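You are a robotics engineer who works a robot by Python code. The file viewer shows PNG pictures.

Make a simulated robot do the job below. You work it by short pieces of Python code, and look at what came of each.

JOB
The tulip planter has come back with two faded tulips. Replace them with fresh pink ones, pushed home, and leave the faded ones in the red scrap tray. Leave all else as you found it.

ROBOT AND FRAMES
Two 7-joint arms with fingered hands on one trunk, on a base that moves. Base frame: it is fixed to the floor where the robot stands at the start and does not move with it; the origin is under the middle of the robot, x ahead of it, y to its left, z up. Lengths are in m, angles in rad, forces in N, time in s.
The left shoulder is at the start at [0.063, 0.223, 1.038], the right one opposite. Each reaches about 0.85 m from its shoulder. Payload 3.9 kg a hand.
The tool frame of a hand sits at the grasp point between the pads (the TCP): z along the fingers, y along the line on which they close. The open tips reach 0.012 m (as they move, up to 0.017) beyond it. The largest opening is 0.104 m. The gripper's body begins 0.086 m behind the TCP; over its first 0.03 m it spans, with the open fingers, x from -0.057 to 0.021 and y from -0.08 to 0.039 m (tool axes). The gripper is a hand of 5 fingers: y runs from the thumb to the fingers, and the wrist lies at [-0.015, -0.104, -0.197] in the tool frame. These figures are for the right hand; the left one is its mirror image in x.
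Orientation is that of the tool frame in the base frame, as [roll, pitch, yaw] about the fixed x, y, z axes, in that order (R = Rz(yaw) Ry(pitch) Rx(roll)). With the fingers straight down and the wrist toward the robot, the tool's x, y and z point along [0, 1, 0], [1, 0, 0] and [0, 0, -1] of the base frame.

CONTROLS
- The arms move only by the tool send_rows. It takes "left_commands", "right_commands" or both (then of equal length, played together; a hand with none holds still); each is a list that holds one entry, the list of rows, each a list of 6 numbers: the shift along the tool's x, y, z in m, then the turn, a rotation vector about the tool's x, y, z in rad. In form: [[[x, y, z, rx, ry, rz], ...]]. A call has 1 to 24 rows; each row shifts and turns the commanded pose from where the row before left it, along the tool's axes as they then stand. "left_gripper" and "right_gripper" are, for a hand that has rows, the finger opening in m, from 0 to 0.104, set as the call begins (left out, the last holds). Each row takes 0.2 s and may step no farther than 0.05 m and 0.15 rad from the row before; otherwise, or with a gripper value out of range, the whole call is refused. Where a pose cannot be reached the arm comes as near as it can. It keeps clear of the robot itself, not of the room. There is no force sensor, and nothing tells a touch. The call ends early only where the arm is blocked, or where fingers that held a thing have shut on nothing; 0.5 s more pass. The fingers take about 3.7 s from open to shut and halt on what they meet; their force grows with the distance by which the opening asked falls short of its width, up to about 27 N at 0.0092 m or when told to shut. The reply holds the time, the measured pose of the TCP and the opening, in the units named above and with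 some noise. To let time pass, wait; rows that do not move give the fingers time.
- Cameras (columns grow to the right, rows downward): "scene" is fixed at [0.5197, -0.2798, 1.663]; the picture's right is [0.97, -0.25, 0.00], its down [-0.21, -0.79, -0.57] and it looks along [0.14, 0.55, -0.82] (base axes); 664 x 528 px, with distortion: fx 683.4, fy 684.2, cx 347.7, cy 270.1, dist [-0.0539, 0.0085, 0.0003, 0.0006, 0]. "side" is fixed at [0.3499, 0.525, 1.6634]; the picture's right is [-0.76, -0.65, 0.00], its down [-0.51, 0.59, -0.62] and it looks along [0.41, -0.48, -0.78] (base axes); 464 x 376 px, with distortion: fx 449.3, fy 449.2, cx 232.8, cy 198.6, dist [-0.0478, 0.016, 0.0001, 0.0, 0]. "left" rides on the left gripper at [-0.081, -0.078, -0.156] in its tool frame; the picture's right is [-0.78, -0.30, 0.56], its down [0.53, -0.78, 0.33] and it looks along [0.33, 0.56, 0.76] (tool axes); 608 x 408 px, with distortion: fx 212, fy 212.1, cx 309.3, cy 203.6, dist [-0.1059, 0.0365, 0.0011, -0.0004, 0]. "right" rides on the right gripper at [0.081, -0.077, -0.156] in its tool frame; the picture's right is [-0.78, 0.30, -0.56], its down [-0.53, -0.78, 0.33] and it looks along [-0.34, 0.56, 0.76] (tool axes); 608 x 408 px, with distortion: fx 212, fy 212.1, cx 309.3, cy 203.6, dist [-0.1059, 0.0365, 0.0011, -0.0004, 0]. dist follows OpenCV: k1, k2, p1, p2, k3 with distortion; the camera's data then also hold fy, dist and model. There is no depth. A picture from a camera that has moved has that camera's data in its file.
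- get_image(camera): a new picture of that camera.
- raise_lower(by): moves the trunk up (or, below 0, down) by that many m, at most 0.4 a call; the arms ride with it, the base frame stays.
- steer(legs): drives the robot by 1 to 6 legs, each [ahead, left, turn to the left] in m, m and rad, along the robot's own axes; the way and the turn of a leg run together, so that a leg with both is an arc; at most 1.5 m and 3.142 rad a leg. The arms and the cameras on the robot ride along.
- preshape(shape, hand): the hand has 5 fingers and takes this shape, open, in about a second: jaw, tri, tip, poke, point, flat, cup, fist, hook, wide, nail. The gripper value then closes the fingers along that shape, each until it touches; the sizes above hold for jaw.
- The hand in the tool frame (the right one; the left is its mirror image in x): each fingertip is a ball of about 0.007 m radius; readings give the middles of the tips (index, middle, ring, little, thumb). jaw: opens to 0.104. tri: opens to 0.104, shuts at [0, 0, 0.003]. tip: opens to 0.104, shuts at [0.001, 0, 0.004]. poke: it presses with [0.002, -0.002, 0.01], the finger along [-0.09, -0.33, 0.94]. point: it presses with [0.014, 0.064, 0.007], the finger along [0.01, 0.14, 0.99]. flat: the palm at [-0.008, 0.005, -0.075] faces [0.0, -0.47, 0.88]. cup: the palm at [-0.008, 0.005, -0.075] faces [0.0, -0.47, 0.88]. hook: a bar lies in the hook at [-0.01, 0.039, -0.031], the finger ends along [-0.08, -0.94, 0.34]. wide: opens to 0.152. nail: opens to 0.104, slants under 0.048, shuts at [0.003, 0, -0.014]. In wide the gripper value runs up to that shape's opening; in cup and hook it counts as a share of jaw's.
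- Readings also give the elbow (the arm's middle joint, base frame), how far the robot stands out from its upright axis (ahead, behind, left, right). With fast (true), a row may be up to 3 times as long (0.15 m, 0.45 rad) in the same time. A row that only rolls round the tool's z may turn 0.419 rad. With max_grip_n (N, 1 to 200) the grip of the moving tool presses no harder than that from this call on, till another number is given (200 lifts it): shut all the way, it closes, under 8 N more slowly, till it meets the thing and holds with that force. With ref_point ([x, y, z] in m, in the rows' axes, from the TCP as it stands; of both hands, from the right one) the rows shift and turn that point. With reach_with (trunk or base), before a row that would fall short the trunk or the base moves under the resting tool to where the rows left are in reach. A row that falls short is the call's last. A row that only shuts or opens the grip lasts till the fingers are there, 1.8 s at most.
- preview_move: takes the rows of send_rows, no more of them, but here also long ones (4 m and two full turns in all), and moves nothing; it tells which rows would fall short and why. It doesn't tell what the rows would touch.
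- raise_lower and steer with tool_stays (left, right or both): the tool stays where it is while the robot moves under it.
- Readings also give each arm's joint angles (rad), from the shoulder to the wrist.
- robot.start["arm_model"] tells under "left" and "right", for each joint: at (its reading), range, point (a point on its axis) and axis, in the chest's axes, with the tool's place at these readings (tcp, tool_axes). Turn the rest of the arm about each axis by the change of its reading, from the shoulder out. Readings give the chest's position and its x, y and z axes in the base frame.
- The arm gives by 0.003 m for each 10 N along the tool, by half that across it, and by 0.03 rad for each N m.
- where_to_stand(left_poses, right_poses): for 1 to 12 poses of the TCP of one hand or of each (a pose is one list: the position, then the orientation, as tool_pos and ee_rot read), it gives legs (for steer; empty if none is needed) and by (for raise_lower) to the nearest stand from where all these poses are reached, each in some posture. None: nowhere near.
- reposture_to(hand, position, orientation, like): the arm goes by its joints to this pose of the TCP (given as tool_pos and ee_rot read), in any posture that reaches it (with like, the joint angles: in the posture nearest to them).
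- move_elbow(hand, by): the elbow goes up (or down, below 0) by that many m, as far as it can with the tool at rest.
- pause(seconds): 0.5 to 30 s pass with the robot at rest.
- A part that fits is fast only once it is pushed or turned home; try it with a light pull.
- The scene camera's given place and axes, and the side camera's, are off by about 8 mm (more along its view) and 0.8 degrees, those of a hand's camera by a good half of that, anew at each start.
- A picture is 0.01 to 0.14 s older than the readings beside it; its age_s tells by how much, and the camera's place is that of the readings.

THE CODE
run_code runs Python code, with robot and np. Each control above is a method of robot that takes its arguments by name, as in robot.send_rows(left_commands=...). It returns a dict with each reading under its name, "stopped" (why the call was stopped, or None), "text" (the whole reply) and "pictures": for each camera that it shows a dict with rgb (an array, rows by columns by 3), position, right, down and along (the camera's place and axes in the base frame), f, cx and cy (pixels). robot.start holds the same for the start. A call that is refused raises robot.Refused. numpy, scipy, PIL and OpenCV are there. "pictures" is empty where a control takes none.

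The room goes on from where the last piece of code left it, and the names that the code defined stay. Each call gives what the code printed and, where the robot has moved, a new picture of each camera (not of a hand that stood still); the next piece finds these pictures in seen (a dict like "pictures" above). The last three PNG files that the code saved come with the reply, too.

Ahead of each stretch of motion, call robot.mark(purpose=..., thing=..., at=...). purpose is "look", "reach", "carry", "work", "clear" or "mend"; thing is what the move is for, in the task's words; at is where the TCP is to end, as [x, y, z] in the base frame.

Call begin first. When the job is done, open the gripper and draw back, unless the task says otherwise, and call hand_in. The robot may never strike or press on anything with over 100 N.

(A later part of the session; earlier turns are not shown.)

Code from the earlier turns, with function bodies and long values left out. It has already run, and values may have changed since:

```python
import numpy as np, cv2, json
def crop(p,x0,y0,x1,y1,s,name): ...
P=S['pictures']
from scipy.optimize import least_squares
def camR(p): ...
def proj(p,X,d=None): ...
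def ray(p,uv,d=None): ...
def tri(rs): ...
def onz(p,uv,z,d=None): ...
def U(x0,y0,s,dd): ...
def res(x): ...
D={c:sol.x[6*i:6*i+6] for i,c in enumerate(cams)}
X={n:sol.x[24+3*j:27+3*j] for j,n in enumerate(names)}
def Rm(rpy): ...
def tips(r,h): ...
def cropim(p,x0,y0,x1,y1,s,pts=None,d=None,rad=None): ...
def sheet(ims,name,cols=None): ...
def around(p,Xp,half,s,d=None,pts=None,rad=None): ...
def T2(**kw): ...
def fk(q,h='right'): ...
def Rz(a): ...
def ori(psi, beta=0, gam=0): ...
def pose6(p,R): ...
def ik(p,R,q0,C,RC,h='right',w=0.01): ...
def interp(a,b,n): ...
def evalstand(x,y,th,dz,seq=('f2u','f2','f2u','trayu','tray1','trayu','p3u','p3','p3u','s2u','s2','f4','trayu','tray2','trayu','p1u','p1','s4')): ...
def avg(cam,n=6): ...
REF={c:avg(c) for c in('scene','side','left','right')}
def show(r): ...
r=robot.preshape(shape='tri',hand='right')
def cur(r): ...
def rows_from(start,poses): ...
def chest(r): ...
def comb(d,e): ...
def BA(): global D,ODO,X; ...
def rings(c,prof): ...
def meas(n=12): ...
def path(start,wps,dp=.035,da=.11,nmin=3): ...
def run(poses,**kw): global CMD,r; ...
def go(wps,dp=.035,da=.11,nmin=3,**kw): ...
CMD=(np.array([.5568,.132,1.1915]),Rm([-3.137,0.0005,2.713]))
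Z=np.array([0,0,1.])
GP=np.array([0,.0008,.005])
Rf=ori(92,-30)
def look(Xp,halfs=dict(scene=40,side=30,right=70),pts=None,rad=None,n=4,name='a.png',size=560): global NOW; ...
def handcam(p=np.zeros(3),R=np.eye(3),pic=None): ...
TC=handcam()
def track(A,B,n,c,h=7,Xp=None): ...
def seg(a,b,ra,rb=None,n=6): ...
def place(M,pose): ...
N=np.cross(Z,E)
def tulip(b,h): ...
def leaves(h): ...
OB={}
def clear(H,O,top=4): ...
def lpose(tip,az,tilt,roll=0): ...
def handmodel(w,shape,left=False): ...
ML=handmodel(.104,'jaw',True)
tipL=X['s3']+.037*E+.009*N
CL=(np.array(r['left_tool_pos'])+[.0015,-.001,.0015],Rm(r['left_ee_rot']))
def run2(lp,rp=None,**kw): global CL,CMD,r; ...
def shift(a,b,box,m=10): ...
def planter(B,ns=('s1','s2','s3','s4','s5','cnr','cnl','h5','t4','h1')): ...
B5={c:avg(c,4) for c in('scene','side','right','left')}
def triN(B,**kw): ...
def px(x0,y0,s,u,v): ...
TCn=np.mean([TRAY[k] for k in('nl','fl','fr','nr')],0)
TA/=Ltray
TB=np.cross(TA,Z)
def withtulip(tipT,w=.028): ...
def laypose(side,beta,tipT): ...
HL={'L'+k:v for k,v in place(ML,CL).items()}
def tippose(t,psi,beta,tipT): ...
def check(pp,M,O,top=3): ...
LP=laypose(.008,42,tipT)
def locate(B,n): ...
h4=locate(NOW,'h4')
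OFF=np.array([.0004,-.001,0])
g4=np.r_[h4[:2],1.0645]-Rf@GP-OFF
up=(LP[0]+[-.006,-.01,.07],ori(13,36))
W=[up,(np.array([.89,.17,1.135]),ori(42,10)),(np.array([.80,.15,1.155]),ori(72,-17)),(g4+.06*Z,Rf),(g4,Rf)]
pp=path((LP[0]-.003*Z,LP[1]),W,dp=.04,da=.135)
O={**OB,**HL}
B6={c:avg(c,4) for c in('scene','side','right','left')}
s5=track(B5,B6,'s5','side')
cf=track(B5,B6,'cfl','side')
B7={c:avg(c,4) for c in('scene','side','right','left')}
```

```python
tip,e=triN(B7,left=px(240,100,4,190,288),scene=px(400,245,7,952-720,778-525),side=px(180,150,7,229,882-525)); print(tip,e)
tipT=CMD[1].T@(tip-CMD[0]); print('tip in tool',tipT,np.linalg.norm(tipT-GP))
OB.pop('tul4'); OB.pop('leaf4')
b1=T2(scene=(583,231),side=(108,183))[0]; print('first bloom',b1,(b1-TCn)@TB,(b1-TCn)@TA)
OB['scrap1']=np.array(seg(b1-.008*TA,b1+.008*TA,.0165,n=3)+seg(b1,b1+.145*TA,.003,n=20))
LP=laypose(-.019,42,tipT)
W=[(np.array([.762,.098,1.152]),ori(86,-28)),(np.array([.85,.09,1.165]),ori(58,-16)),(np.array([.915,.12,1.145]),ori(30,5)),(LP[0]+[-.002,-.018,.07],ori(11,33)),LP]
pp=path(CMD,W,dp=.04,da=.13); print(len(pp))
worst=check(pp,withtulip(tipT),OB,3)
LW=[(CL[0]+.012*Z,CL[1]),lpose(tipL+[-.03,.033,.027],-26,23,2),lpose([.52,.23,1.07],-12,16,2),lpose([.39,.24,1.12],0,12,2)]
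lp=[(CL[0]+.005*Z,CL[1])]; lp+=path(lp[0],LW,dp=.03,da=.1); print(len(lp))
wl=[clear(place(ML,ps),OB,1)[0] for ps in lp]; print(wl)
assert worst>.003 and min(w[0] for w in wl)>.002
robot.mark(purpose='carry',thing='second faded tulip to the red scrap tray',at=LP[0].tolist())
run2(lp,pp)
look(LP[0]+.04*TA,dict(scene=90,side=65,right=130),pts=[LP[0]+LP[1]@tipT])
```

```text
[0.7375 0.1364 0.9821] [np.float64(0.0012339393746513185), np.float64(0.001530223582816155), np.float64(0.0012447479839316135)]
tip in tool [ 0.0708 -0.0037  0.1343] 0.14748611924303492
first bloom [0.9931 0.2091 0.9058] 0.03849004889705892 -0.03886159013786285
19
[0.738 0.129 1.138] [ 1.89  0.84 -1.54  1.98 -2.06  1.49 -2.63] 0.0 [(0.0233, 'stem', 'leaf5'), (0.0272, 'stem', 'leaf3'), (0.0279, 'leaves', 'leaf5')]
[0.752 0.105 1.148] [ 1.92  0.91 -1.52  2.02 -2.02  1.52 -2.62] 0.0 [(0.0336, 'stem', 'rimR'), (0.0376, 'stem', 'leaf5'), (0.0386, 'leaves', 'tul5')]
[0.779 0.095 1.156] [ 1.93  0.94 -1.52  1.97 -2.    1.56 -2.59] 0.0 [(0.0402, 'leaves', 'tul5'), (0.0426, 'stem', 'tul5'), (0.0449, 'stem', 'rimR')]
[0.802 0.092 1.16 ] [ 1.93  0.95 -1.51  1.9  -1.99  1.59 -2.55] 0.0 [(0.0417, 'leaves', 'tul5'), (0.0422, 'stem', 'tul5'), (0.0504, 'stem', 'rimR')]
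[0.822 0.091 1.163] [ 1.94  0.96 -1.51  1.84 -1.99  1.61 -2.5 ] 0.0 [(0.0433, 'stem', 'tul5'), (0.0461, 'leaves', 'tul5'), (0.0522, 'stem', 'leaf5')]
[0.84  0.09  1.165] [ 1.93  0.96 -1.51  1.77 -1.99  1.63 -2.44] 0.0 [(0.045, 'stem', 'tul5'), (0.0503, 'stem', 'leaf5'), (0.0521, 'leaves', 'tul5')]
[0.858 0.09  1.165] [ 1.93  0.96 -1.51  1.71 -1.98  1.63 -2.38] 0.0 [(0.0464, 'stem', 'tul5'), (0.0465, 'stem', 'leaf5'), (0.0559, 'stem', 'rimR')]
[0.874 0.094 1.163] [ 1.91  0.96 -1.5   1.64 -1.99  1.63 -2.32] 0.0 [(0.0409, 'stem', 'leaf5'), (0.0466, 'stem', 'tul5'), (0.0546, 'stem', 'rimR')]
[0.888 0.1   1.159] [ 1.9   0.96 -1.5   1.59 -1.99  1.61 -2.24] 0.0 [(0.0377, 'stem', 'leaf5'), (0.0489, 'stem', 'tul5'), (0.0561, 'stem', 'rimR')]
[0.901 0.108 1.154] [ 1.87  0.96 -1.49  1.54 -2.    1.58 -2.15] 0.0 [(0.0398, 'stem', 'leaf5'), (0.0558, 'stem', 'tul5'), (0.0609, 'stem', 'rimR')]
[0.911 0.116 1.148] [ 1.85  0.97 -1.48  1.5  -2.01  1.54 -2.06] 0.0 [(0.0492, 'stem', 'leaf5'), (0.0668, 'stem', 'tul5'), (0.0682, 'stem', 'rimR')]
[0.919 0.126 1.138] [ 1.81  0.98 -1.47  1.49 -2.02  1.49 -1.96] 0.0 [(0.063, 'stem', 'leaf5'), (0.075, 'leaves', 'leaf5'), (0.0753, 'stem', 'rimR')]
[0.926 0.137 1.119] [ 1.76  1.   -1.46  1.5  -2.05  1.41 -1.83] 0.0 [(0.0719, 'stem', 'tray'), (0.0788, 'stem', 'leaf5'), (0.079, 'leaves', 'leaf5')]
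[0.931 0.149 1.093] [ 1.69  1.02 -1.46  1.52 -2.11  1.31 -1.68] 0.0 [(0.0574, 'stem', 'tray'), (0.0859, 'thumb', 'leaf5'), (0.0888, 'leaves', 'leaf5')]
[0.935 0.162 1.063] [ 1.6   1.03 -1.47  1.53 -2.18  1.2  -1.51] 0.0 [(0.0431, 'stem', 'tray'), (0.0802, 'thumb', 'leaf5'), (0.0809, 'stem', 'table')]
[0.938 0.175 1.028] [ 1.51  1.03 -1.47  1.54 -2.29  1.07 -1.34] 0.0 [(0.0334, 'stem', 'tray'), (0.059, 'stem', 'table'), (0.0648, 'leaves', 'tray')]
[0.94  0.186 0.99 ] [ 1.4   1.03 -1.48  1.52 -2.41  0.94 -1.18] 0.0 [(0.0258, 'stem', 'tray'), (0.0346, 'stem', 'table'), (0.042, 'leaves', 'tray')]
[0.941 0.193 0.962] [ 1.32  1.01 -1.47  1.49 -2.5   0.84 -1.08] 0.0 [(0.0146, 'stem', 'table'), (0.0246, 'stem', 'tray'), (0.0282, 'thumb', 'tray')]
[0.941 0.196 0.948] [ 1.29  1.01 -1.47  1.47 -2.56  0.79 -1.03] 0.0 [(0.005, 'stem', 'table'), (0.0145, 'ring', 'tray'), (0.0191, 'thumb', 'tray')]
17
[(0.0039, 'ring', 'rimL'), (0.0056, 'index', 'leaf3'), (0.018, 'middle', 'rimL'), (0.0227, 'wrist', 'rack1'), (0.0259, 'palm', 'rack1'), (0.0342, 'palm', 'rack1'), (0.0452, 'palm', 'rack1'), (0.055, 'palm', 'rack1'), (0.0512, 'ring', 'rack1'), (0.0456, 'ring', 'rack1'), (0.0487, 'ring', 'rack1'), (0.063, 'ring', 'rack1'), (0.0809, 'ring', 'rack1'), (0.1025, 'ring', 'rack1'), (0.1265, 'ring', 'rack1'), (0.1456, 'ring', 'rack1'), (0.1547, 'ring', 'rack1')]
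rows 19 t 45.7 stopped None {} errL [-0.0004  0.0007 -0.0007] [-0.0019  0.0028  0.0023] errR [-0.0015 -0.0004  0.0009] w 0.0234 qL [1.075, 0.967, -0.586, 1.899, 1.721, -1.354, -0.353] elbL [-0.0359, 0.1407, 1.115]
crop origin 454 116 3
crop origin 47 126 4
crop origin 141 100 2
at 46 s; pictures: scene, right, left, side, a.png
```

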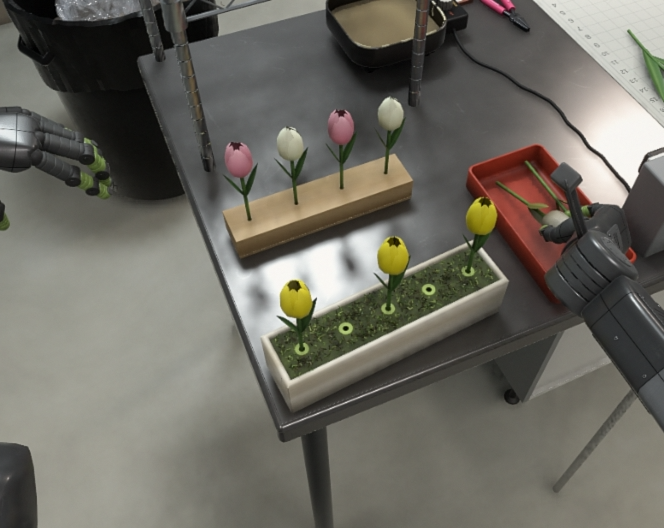

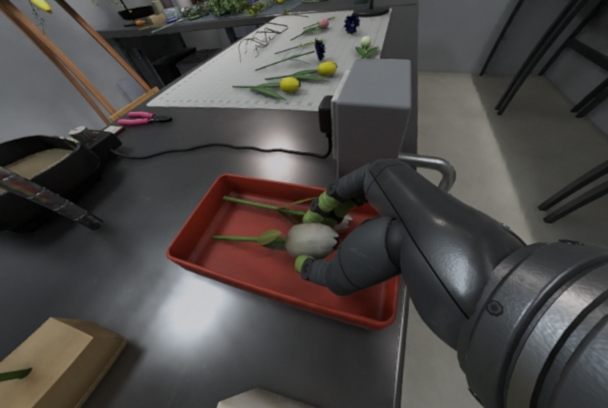

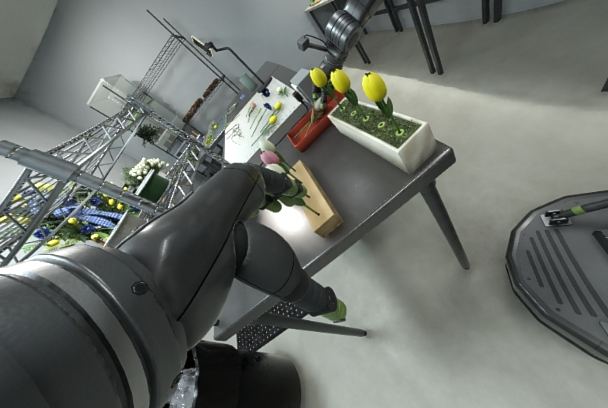

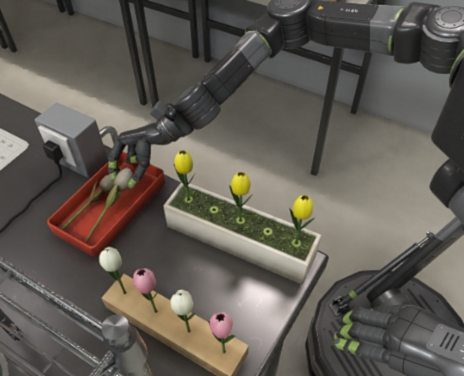

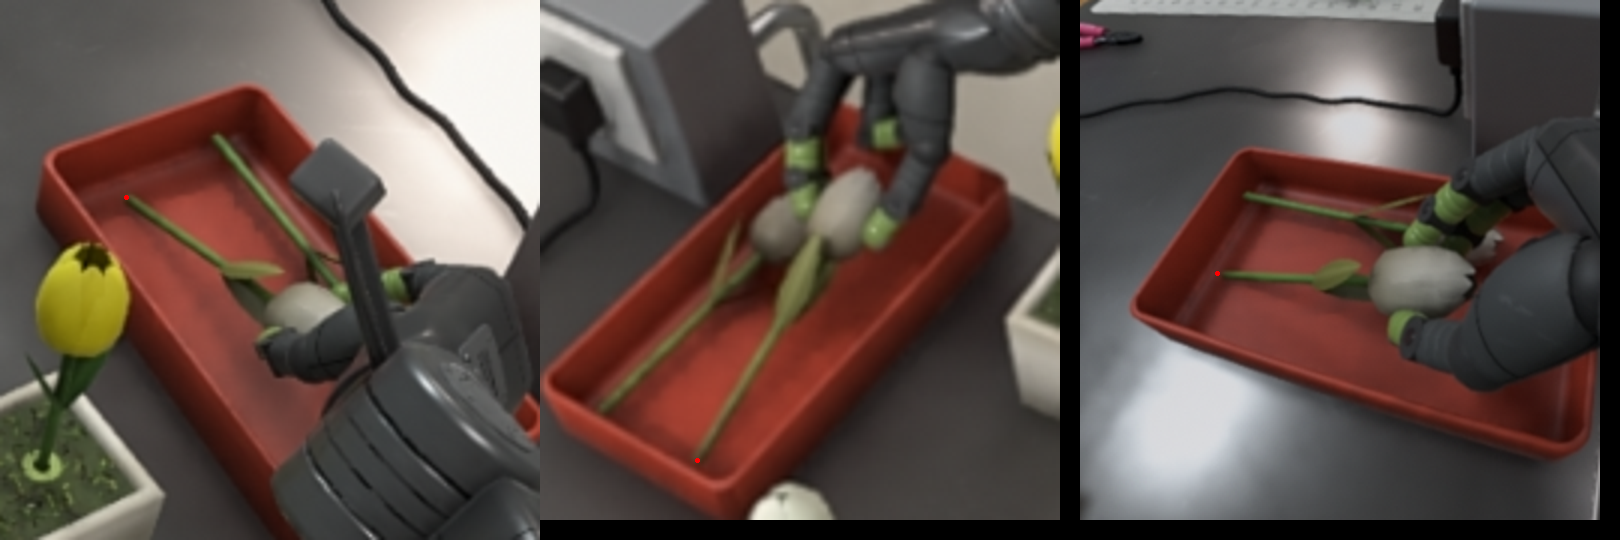

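```python
BG={c:avg(c,12) for c in('scene','side','left')}
planter(BG,('s1','s3','s5','h1','h3','h5','g1','g3','r1','r3','g2','g4'))
def ringc(p,uv,R=10):
    u,v=np.round(uv).astype(int); s=8
    im=cv2.resize(p['f32'][v-R:v+R+1,u-R:u+R+1,1],None,fx=s,fy=s,interpolation=cv2.INTER_CUBIC)
    th=(np.percentile(im,95)+np.percentile(im,30))/2
    cs,h=cv2.findContours((im>th).astype(np.uint8),cv2.RETR_CCOMP,cv2.CHAIN_APPROX_NONE)
    i=max(range(len(cs)),key=lambda i:cv2.contourArea(cs[i])); ch=[k for k in range(len(cs)) if h[0][k][3]==i]
    out=[]
    for k in [i]+([max(ch,key=lambda k:cv2.contourArea(cs[k]))] if ch else []):
        (a,b),ax,_=cv2.fitEllipse(cs[k]); out.append((np.array(px(u-R,v-R,s,a,b)),np.array(ax)/s))
    return out
SK={};SKuv={}
for n in('s2','s4'):
    uv={}
    for c,R in(('scene',11),('side',8)):
        o=ringc(BG[c],proj(P[c],X[n]+[-.002,-.001,0],D[c])[0],R); print(n,c,o); uv[c]=np.mean([k[0] for k in o],0)
    SK[n],e=T2(**uv); SKuv[n]=uv; print(SK[n],e)
pk3=locate(BG,'g3'); pk1=locate(BG,'g1'); print(pk3,pk1)
GP=np.array([0,.0003,.004])
Rp=ori(85); gp3=np.array([pk3[0],pk3[1]-.001,1.041])-Rp@GP-OFF
up=(LP[0]+[-.004,-.005,.07],ori(13,36))
W=[up,(np.array([.87,.25,1.115]),ori(42,17)),(np.array([.76,.315,1.128]),ori(72,4)),(gp3+.055*Z,Rp),(gp3,Rp)]
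pp=path((LP[0]-.004*Z,LP[1]),W,dp=.04,da=.135); print(len(pp))
worst=check(pp,handmodel(.056,'tri'),OB,2)
pv=robot.preview_move(right_commands=[rows_from(CMD,pp)]); print(pv['text'])
robot.mark(purpose='clear',thing='second faded tulip in the red scrap tray',at=up[0].tolist())
go([(LP[0]-.004*Z,LP[1])],nmin=3,right_gripper=.044)
```

```text
s1 [-1.3 -2.4 -0.1] 0.01 0.988 0.966
   s3 [-1.5 -1.6  0.1] 0.04 0.989 0.967
   s5 [-1.7 -0.5 -0.1] 0.05 0.982 0.958
   h1 [-1.3 -2.4 -0.1] 0.03 0.985 0.992
   h3 [-1.6 -1.5 -0. ] 0.04 0.971 0.989
   h5 [-1.9 -0.7  0.1] 0.05 0.978 0.989
   g1 [-1.2  0.6  2. ] 0.52 0.959 0.979
   g3 [-0.3  0.1  0.3] 0.1 0.993 0.999
   r1 [-0.   0.3 -0.2] 0.08 0.999 0.89
   r3 [0. 0. 0.] 0.0 1.0 1.0
   g2 [-0.1  0.  -0. ] 0.06 0.996 0.999
   g4 [-0.   0.1 -0.3] 0.08 0.995 0.999
s2 scene [(array([345.3394, 327.949 ]), array([11.9837, 14.0667])), (array([345.2646, 327.925 ]), array([5.2259, 6.3628]))]
s2 side [(array([267.346 , 230.9969]), array([7.5074, 8.9908])), (array([267.4046, 230.9058]), array([2.944 , 3.3765]))]
[0.6217 0.1111 0.9585] [np.float64(9.017659385293009e-05), np.float64(9.017659385312928e-05)]
s4 scene [(array([428.2929, 289.1235]), array([11.0356, 13.5666])), (array([428.3548, 289.0287]), array([5.0171, 6.1306]))]
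s4 side [(array([213.5886, 209.2176]), array([7.1861, 8.7499])), (array([213.5814, 209.2167]), array([2.7161, 3.4209]))]
[0.7345 0.139  0.9586] [np.float64(1.1808381350850224e-05), np.float64(1.1808381351078333e-05)]
[0.6777 0.357  1.0429] [0.5397 0.3334 1.0417]
17
[0.941 0.194 0.958] [ 1.33  1.02 -1.5   1.49 -2.52  0.81 -1.05] 0.0 [(0.018, 'thumb', 'tray'), (0.023, 'middle', 'scrap1')]
[0.94  0.192 0.986] [ 1.4   1.03 -1.5   1.51 -2.42  0.87 -1.16] 0.0 [(0.0453, 'thumb', 'tray'), (0.0485, 'middle', 'outlet')]
[0.936 0.191 1.024] [ 1.49  1.02 -1.49  1.51 -2.29  0.97 -1.33] 0.0 [(0.0588, 'middle', 'outlet'), (0.0666, 'thumb', 'leaf5')]
[0.926 0.2   1.057] [ 1.57  0.98 -1.47  1.46 -2.17  1.04 -1.54] 0.0 [(0.0626, 'thumb', 'leaf5'), (0.0759, 'thumb', 'tul5')]
[0.912 0.212 1.08 ] [ 1.63  0.91 -1.47  1.38 -2.07  1.1  -1.72] 0.0 [(0.0614, 'thumb', 'leaf5'), (0.0716, 'thumb', 'tul5')]
[0.897 0.227 1.098] [ 1.67  0.84 -1.46  1.3  -1.99  1.13 -1.9 ] 0.0 [(0.066, 'thumb', 'leaf5'), (0.0695, 'thumb', 'tul5')]
[0.881 0.241 1.11 ] [ 1.7   0.77 -1.45  1.22 -1.93  1.16 -2.06] 0.0 [(0.0704, 'thumb', 'tul5'), (0.0739, 'thumb', 'leaf5')]
[0.862 0.255 1.117] [ 1.72  0.7  -1.45  1.15 -1.89  1.18 -2.2 ] 0.0 [(0.0727, 'thumb', 'tul5'), (0.0818, 'thumb', 'leaf5')]
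[0.842 0.269 1.121] [ 1.73  0.63 -1.45  1.09 -1.85  1.19 -2.33] 0.0 [(0.0771, 'thumb', 'tul5'), (0.0912, 'thumb', 'leaf5')]
[0.818 0.283 1.125] [ 1.74  0.56 -1.44  1.04 -1.83  1.2  -2.45] 0.0 [(0.0853, 'thumb', 'tul5'), (0.0967, 'index', 'rack4')]
[0.792 0.297 1.127] [ 1.75  0.49 -1.44  0.99 -1.8   1.21 -2.57] 0.0 [(0.0721, 'index', 'rack4'), (0.0834, 'middle', 'rack4')]
[0.762 0.314 1.128] [ 1.75  0.41 -1.44  0.93 -1.78  1.2  -2.68] 0.0 [(0.0525, 'index', 'rack4'), (0.0584, 'middle', 'rack4')]
[0.728 0.332 1.124] [ 1.75  0.33 -1.43  0.88 -1.77  1.19 -2.76] 0.0 [(0.0438, 'middle', 'rack4'), (0.0476, 'index', 'rack4')]
[0.695 0.348 1.115] [ 1.73  0.25 -1.44  0.83 -1.76  1.17 -2.83] 0.0 [(0.0411, 'index', 'rack3'), (0.0462, 'middle', 'rack3')]
[0.677 0.357 1.087] [ 1.69  0.22 -1.45  0.83 -1.78  1.12 -2.84] 0.0 [(0.0224, 'thumb', 'rack3'), (0.0241, 'index', 'rack3')]
[0.677 0.357 1.058] [ 1.65  0.23 -1.47  0.86 -1.8   1.08 -2.82] 0.0 [(0.0104, 'thumb', 'rack3'), (0.0125, 'index', 'rack3')]
[0.677 0.357 1.045] [ 1.63  0.24 -1.47  0.87 -1.81  1.06 -2.81] 0.0 [(0.0098, 'thumb', 'rack3'), (0.0121, 'index', 'rack3')]
every row is in reach
right fingertips at the last pose, as now bent (base frame): [[0.67, 0.376, 1.04], [0.687, 0.373, 1.041], [0.701, 0.35, 1.111], [0.713, 0.347, 1.115], [0.675, 0.334, 1.042]]
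rows 3 t 47.7 stopped None {"right joints allow a turn about the tool's z of": [1.745, -2.094]} err [-0.001  -0.0015 -0.0009] rot [0.0063 0.0046 0.0027] w 0.0438 q [1.292, 1.014, -1.497, 1.475, -2.564, 0.771, -1.002] elb [0.856, -0.2597, 1.1435]
at 48 s; pictures: scene, right, side
```

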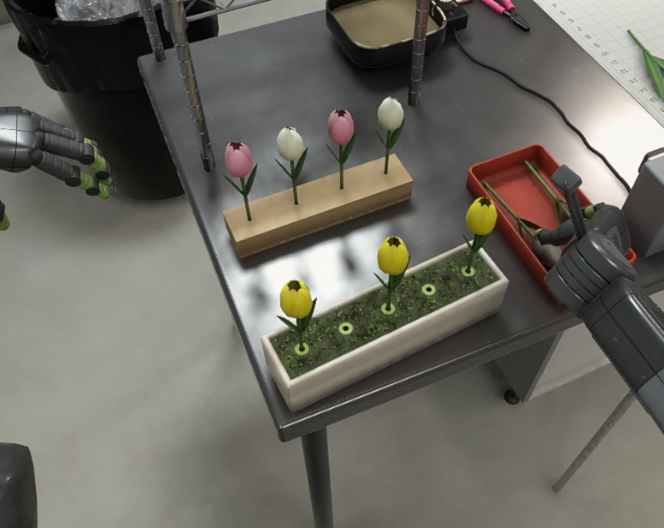

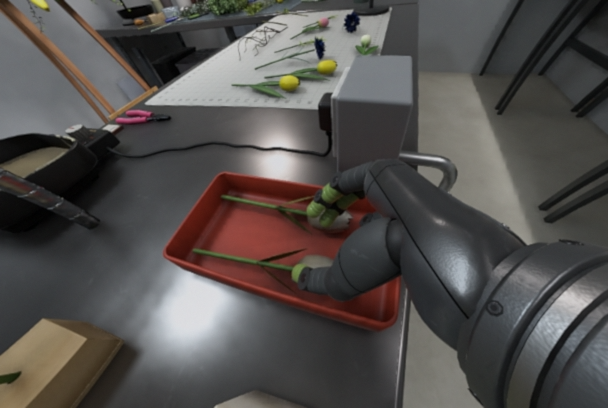

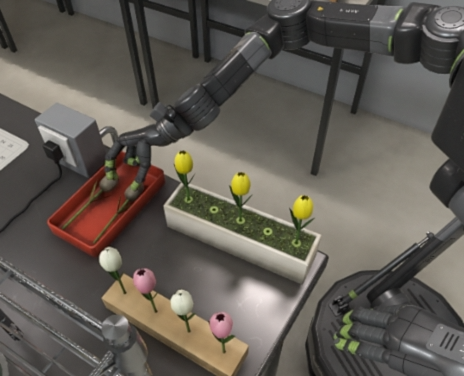

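```python
robot.mark(purpose='reach',thing='first fresh pink tulip',at=gp3.tolist())
go(W,dp=.04,da=.135,right_gripper=.054)
look(pk3,dict(side=35,right=60,scene=45),pts=np.r_[tips(r,'right')[[0,1,4]],[pk3,X['r3']]])
print(r['right_fingertips'],r['chest position'])
print('expected bloom centre px',proj(TC,GP+Rp.T@(.002*Z),D['right']),'hole',proj(TC,GP+Rp.T@(-.1157*Z),D['right']))
pc=handcam(pic=NOW['right'])
cropim(pc,250,195,360,310,8,np.array([GP+Rp.T@(z*Z) for z in(.026,.002,-.1157)]+r['right_fingertips']),D['right']).save('b.png')
```

```text
rows 17 t 51.7 stopped None {"right joints allow a turn about the tool's z of": [1.047, 0.0]} err [-0.002   0.0005  0.0004] rot [ 0.0028  0.0028 -0.0023] w 0.0528 q [1.642, 0.253, -1.499, 0.895, -1.796, 1.045, -2.789] elb [0.7253, -0.0486, 1.2188]
crop origin 109 245 8
crop origin 251 183 4
crop origin 295 81 6
[[0.0087, 0.0338, 0.0038], [-0.0082, 0.0337, 0.0032], [-0.024, -0.0073, -0.0563], [-0.0372, -0.0089, -0.0622], [-0.0003, -0.0349, 0.0028]] [0.3143, -0.2571, 1.1999]
expected bloom centre px [[310.0829 241.2831]] hole [[260.7747 258.5785]]
at 52 s; pictures: scene, right, side, a.png, b.png
```

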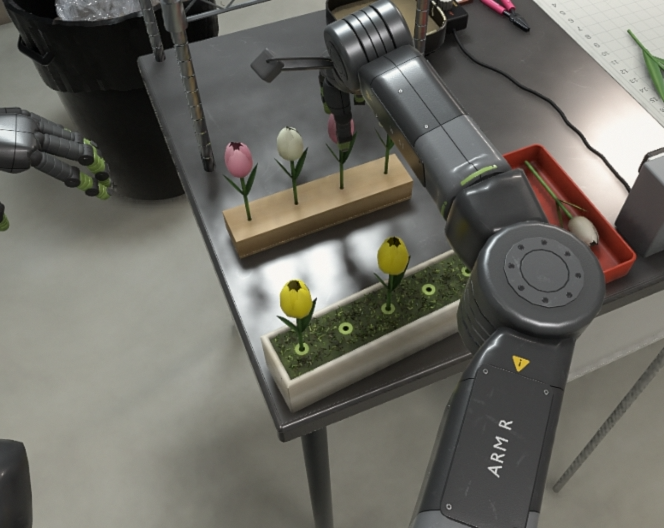

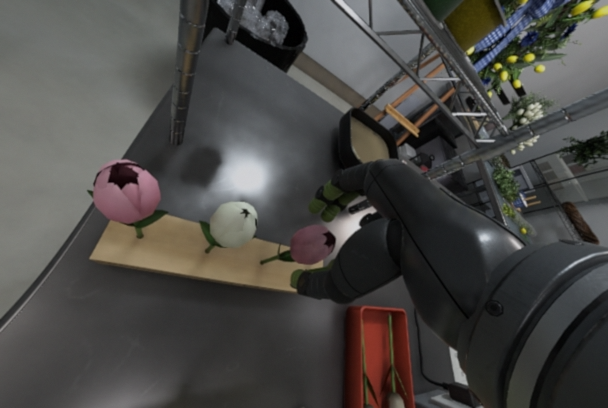

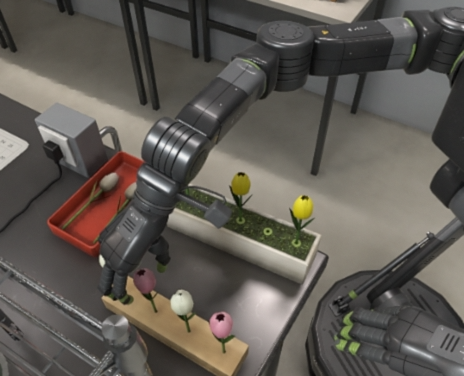

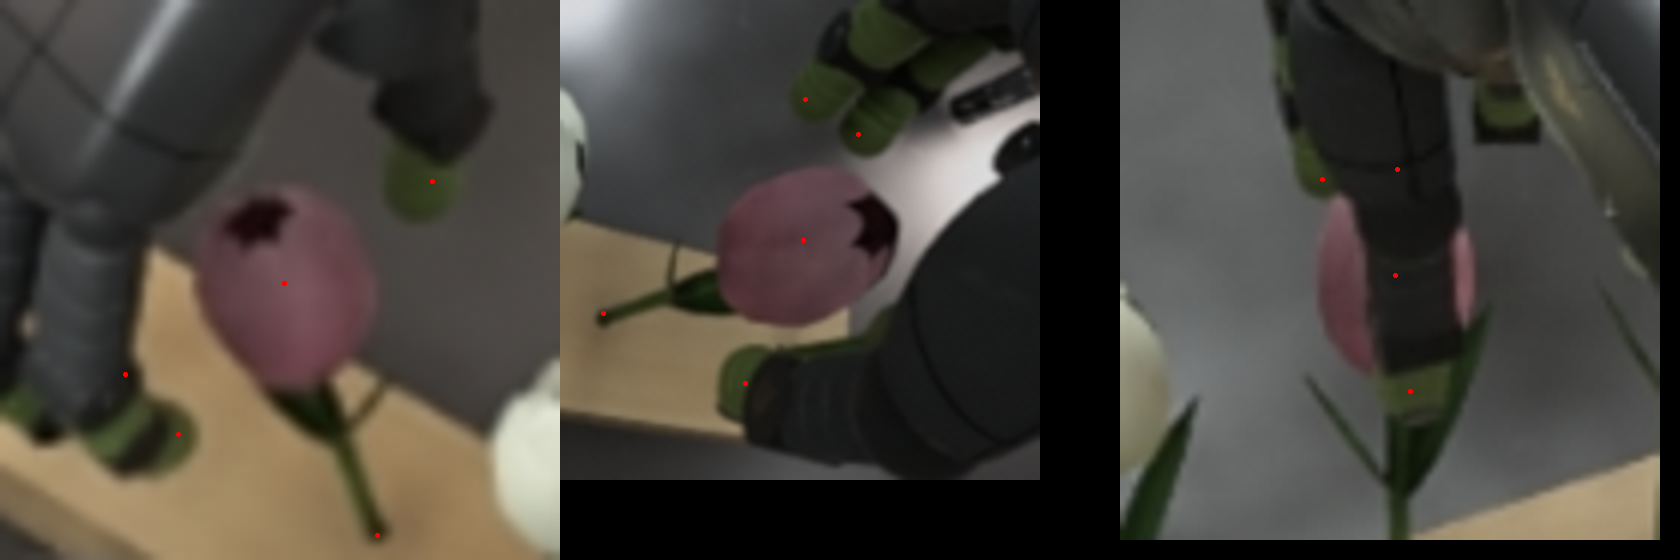

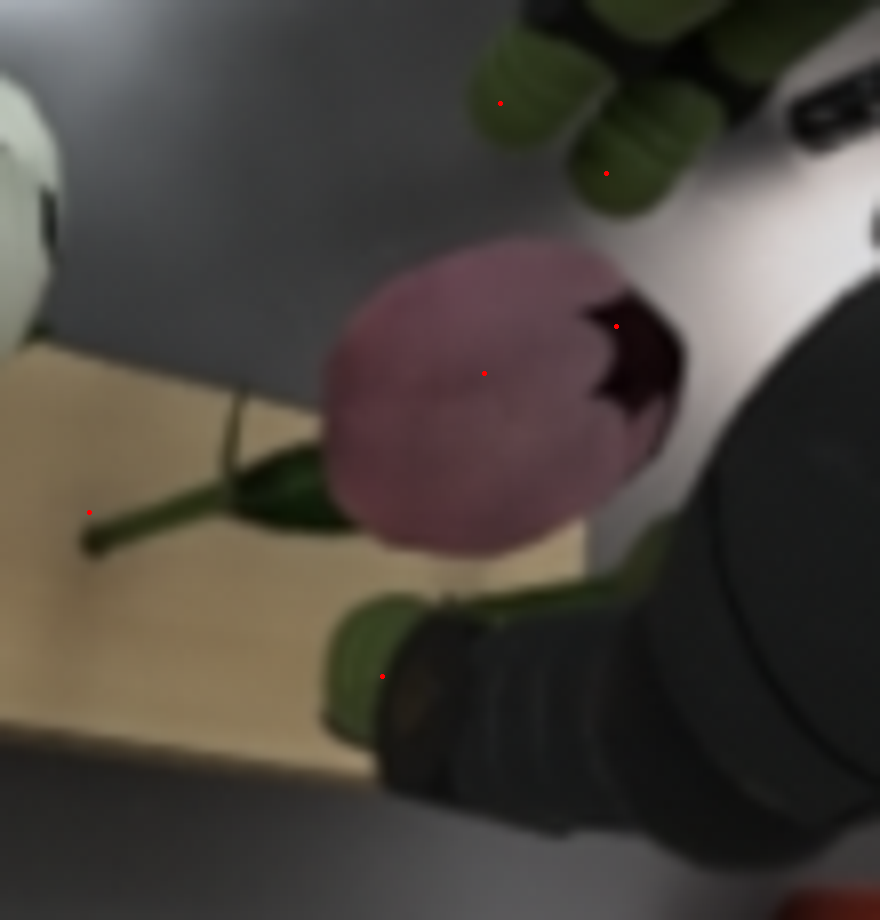

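```python
run([(CMD[0]+[.0015,-.002,0],Rp)]*2,right_gripper=0.0,max_grip_n=14); print(r['right_fingertips'])
assert .018<r['right_grip_width']<.031
robot.mark(purpose='carry',thing='first fresh pink tulip to the planter',at=[SK['s4'][0],SK['s4'][1],1.125])
go([(CMD[0]+.012*Z,Rp)],nmin=3)
B={c:avg(c,3) for c in('scene','side')}
k=[track(REF,B,n,'scene')[1:] for n in('knr','kfr','r2')]; print(k)
look(pk3-.03*Z,dict(side=35,right=60,scene=55))
```

```text
rows 2 t 53.4 stopped None {"right joints allow a turn about the tool's z of": [1.222, 0.0]} err [-0.0002 -0.0001  0.0004] rot [ 0.0028  0.0028 -0.0023] w 0.0259 q [1.641, 0.269, -1.501, 0.918, -1.798, 1.045, -2.784] elb [0.7324, -0.0525, 1.2147]
[[0.01, 0.0216, 0.0042], [-0.0088, 0.0184, 0.0042], [-0.0247, -0.0069, -0.058], [-0.0362, -0.0079, -0.0655], [0.0004, -0.0206, 0.0031]]
rows 3 t 54.6 stopped None {"right joints allow a turn about the tool's z of": [1.222, 0.0]} err [-0.0003 -0.0007  0.0005] rot [ 0.0028  0.0028 -0.0023] w 0.0252 q [1.658, 0.267, -1.494, 0.913, -1.789, 1.065, -2.791] elb [0.7289, -0.0543, 1.2219]
[(array([ 0.  , -0.05]), 0.999), (array([ 0.02, -0.01]), 0.999), (array([0.08, 0.02]), 0.997)]
crop origin 112 254 8
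crop origin 229 187 4
crop origin 286 88 5
at 55 s; pictures: scene, right, side, a.png
```

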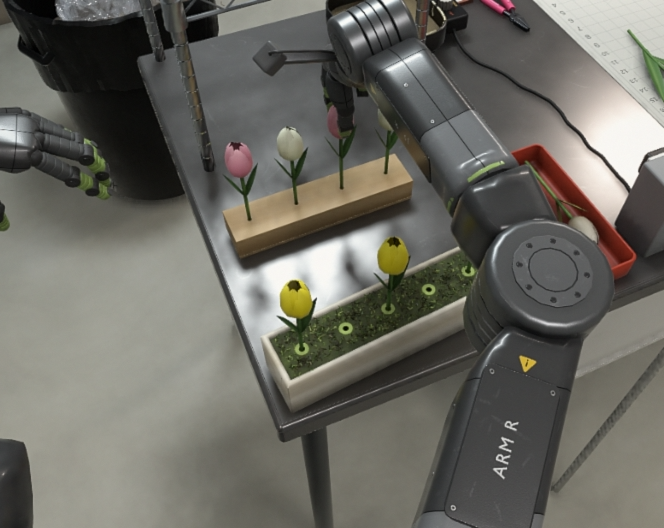

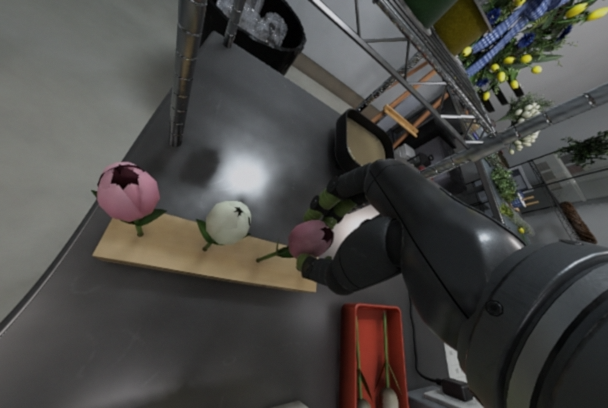

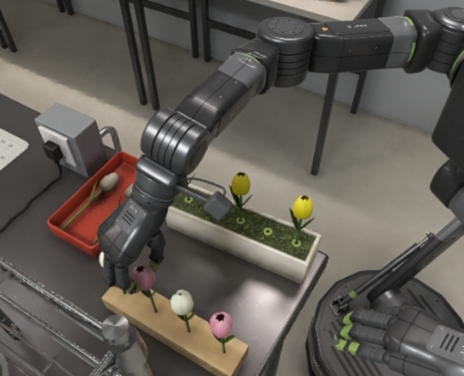

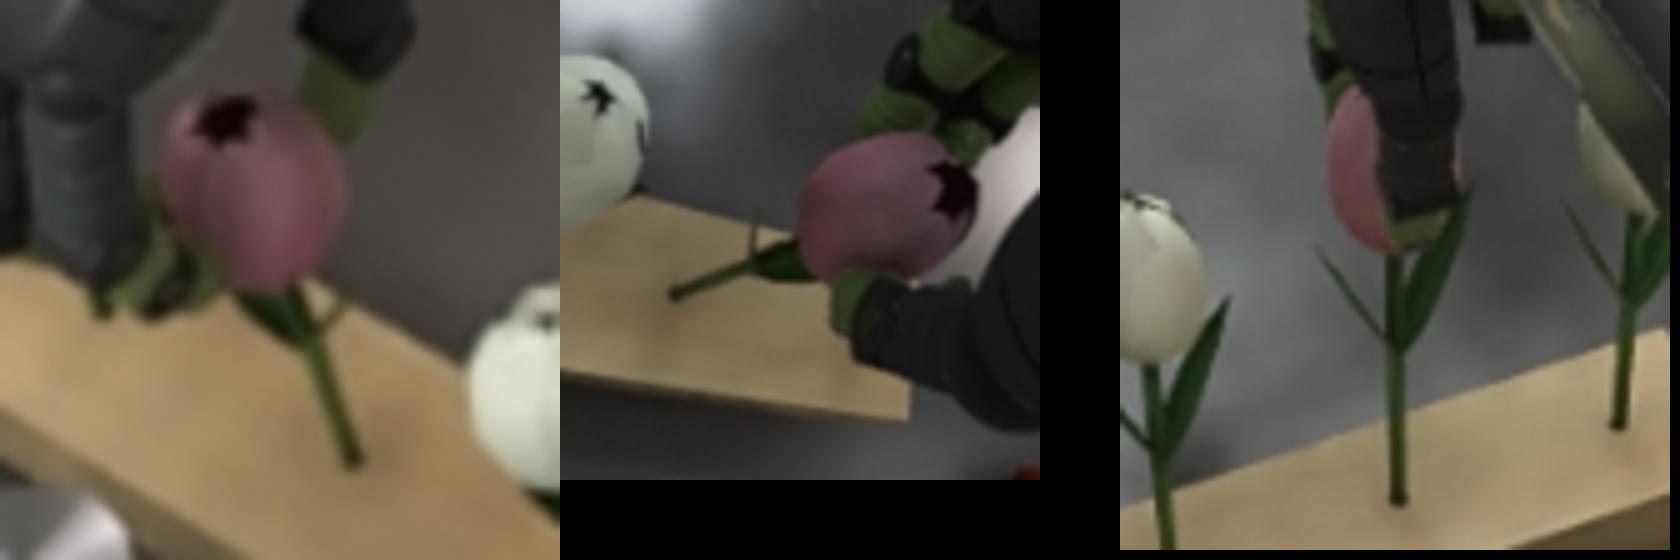

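```python
OB.pop('rack3')
tipT=np.array([0,-.002,.151]); Rs=ori(88)
hov=SK['s4']+.016*Z-Rs@tipT-OFF
W=[(CMD[0]+.036*Z,Rp),(np.array([.692,.29,1.132]),ori(86)),(hov+.055*N+.014*Z,Rs),(hov,Rs)]
pp=path(CMD,W,dp=.032); worst=check(pp,withtulip(tipT),OB,2)
assert worst>.003
run(pp)
look(SK['s4']+.05*Z,dict(side=50,right=55,scene=65,left=50),n=10,size=700)
sheet([around(NOW[c],SK['s4']+.02*Z,h,12,D[c]) for c,h in dict(scene=28,side=28,right=28,left=28).items()],'b.png',2)
```

```text
[0.679 0.355 1.067] [ 1.67  0.25 -1.49  0.87 -1.77  1.08 -2.82] 0.0 [(0.0145, 'leaves', 'rack2'), (0.0165, 'leaves', 'rack4')]
[0.679 0.355 1.09 ] [ 1.71  0.24 -1.47  0.84 -1.75  1.11 -2.84] 0.0 [(0.0249, 'leaves', 'rack2'), (0.025, 'stem', 'block')]
[0.682 0.339 1.113] [ 1.74  0.29 -1.46  0.93 -1.74  1.16 -2.82] 0.0 [(0.0312, 'stem', 'block'), (0.0373, 'stem', 'rack4')]
[0.687 0.313 1.126] [ 1.76  0.38 -1.46  1.08 -1.74  1.19 -2.76] 0.0 [(0.0439, 'stem', 'block'), (0.0513, 'stem', 'rack4')]
[0.693 0.285 1.133] [ 1.78  0.48 -1.45  1.22 -1.74  1.22 -2.72] 0.0 [(0.0639, 'stem', 'block'), (0.0735, 'stem', 'rack4')]
[0.702 0.257 1.136] [ 1.78  0.57 -1.45  1.35 -1.73  1.24 -2.71] 0.0 [(0.0845, 'stem', 'rimL'), (0.0873, 'stem', 'block')]
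[0.711 0.229 1.139] [ 1.79  0.67 -1.44  1.46 -1.71  1.25 -2.7 ] 0.0 [(0.0582, 'stem', 'rimL'), (0.0791, 'leaves', 'tul5')]
[0.72 0.2  1.14] [ 1.79  0.76 -1.43  1.56 -1.7   1.26 -2.69] 0.0 [(0.0354, 'stem', 'rimL'), (0.055, 'leaves', 'tul5')]
[0.727 0.172 1.136] [ 1.79  0.84 -1.42  1.66 -1.69  1.27 -2.68] 0.0 [(0.0221, 'stem', 'rimL'), (0.0348, 'leaves', 'tul5')]
[0.732 0.151 1.129] [ 1.78  0.91 -1.42  1.74 -1.69  1.26 -2.67] 0.0 [(0.0205, 'leaves', 'leaf3'), (0.0224, 'stem', 'leaf3')]
[0.734 0.142 1.126] [ 1.77  0.94 -1.42  1.78 -1.69  1.26 -2.67] 0.0 [(0.0171, 'leaves', 'leaf3'), (0.0202, 'stem', 'leaf3')]
rows 11 t 57.5 stopped None {"right joints allow a turn about the tool's z of": [2.793, -0.175]} err [-0.0001 -0.0023 -0.0006] rot [-0.0002  0.005  -0.0007] w 0.0252 q [1.766, 0.948, -1.403, 1.784, -1.691, 1.267, -2.662] elb [0.8543, -0.2384, 1.2392]
crop origin 163 143 7
crop origin 206 204 6
crop origin 367 201 5
crop origin 292 48 7
crop origin 402 252 12
crop origin 185 175 12
crop origin 225 234 12
crop origin 321 79 12
at 58 s; pictures: scene, right, side, b.png
```

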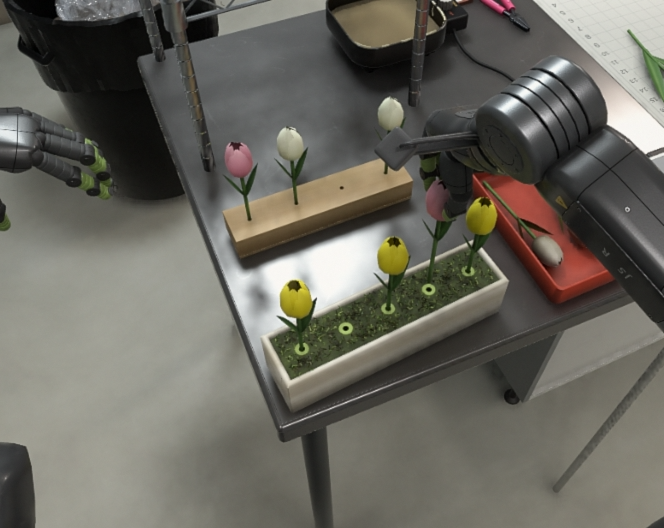

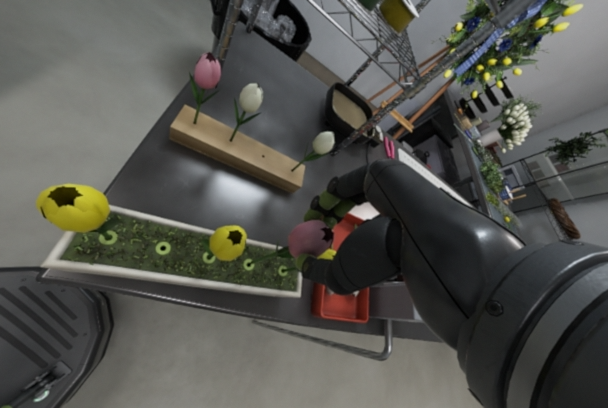

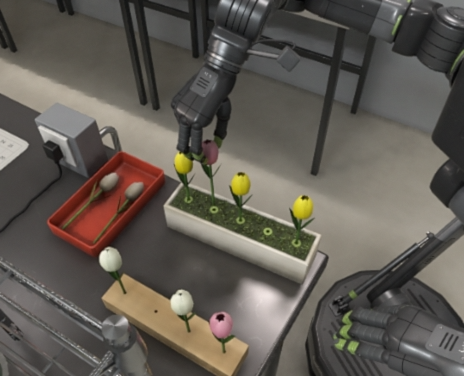

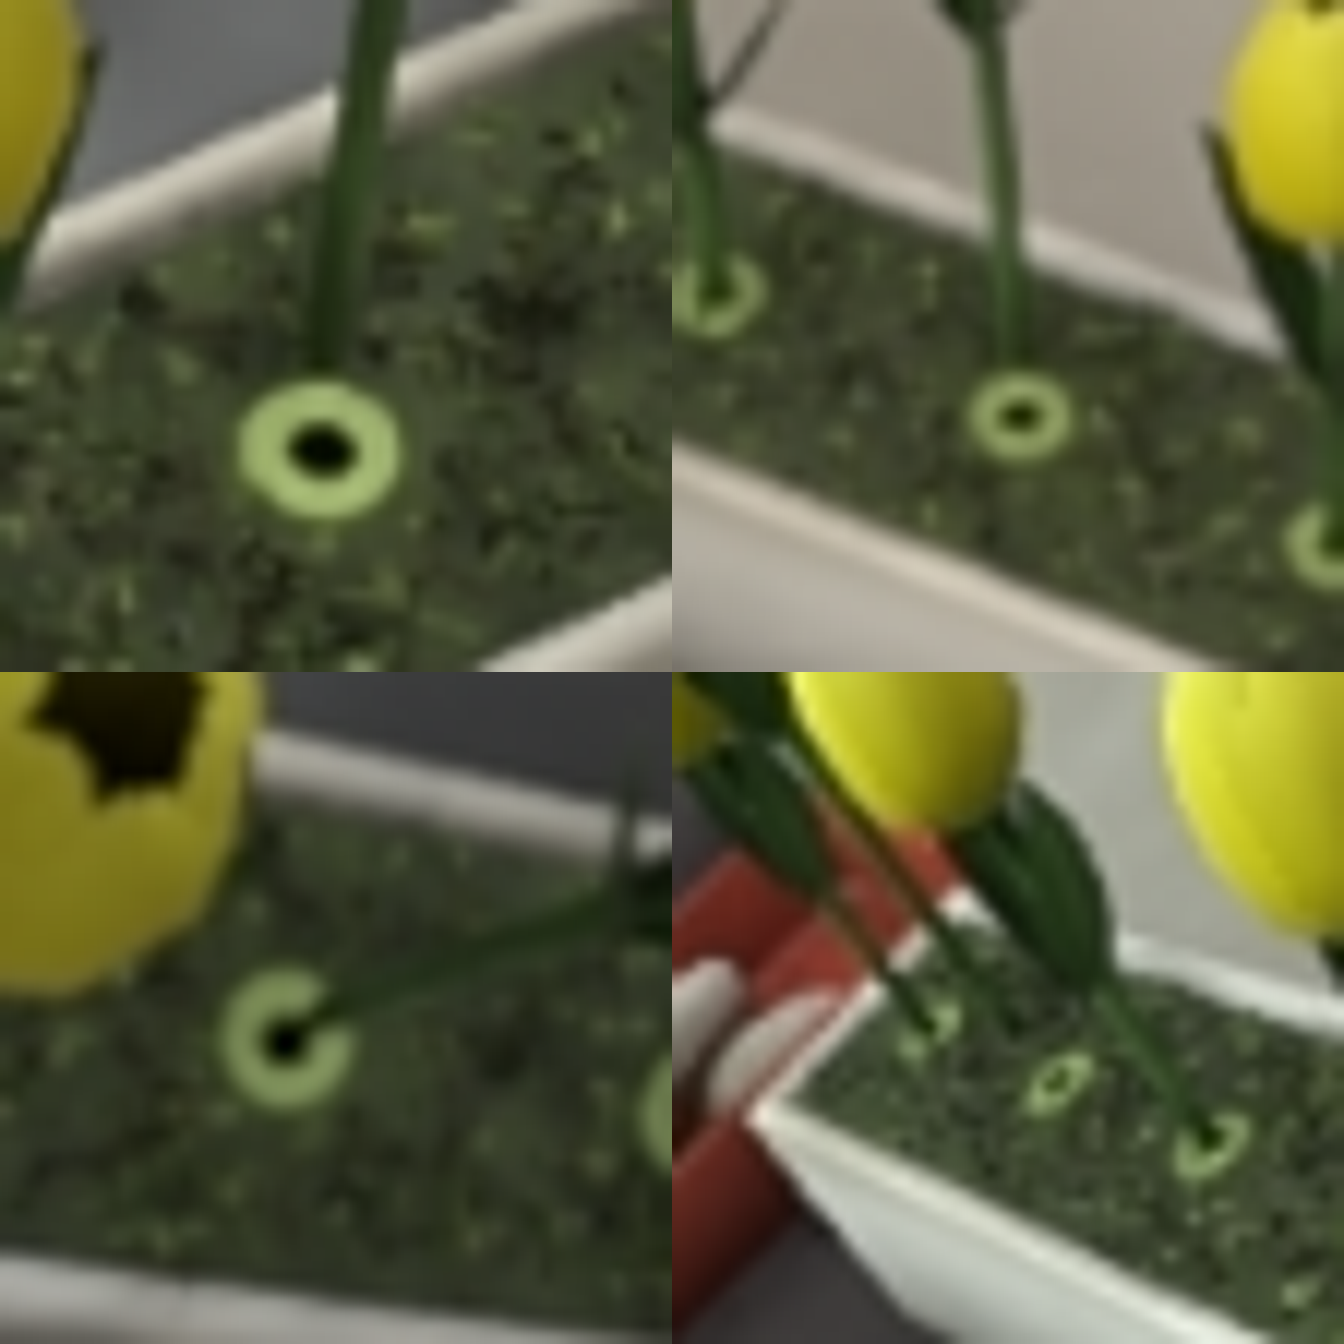

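```python
def stemfit(B,sock,data):
    # data: cam -> (ring uv, [stem uv]); each camera is first zeroed on the ring
    def res(x):
        out=[]
        for c,(ru,pts) in data.items():
            d0=np.array(ru)-proj(B[c],sock,D[c])[0]
            zs=np.linspace(-.01,.2,211); L=proj(B[c],sock+np.c_[x[0]+x[2]*zs,x[1]+x[3]*zs,zs],D[c])+d0
            for q in pts:
                i=min(np.argmin(np.linalg.norm(L-q,axis=1)),len(L)-2); t=L[i+1]-L[i]; t/=np.linalg.norm(t); dq=np.array(q)-L[i]
                out.append(t[0]*dq[1]-t[1]*dq[0])
        return np.array(out)
    s=least_squares(res,np.zeros(4),x_scale=[.001,.001,.01,.01],diff_step=None); print('offset mm',s.x[:2]*1000,'lean',s.x[2:],'res',np.round(s.fun,2)); return s.x
data={'scene':(px(402,252,12,321,451),[px(402,252,12,*q) for q in[(383,10),(367,105),(333,330)]]),
'side':(px(185,175,12,348,416),[px(185,175,12,*q) for q in[(319,60),(334,235),(342,340)]]),
'right':(px(225,234,12,286,367),[px(225,234,12,*q) for q in[(335,340),(570,249)]]),
'left':(px(321,79,12,386,410),[px(321,79,12,*q) for q in[(228,196),(343,346)]])}
x=stemfit(NOW,SK['s4'],data)
def line(sock,x): zs=np.array([0,.016,.04,.06,.08,.1,.12,.14,.165,.19]); return sock+np.c_[x[0]+x[2]*zs,x[1]+x[3]*zs,zs]
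L=line(SK['s4'],x)
sheet([cropim(NOW['scene'],410,170,470,300,8,L,D['scene']),cropim(NOW['side'],190,132,230,218,12,L,D['side']),cropim(NOW['left'],300,30,360,120,8,L,D['left'])],'a.png')
cropim(NOW['right'],235,210,345,280,10,L,D['right']).save('b.png')
```

```text
offset mm [-0.854   0.0841] lean [0.0018 0.0197] res [-0.07 -0.13  0.04 -0.08 -0.11 -0.21 -0.14  0.1   0.19  0.34]
at 58 s; pictures: a.png, b.png
```

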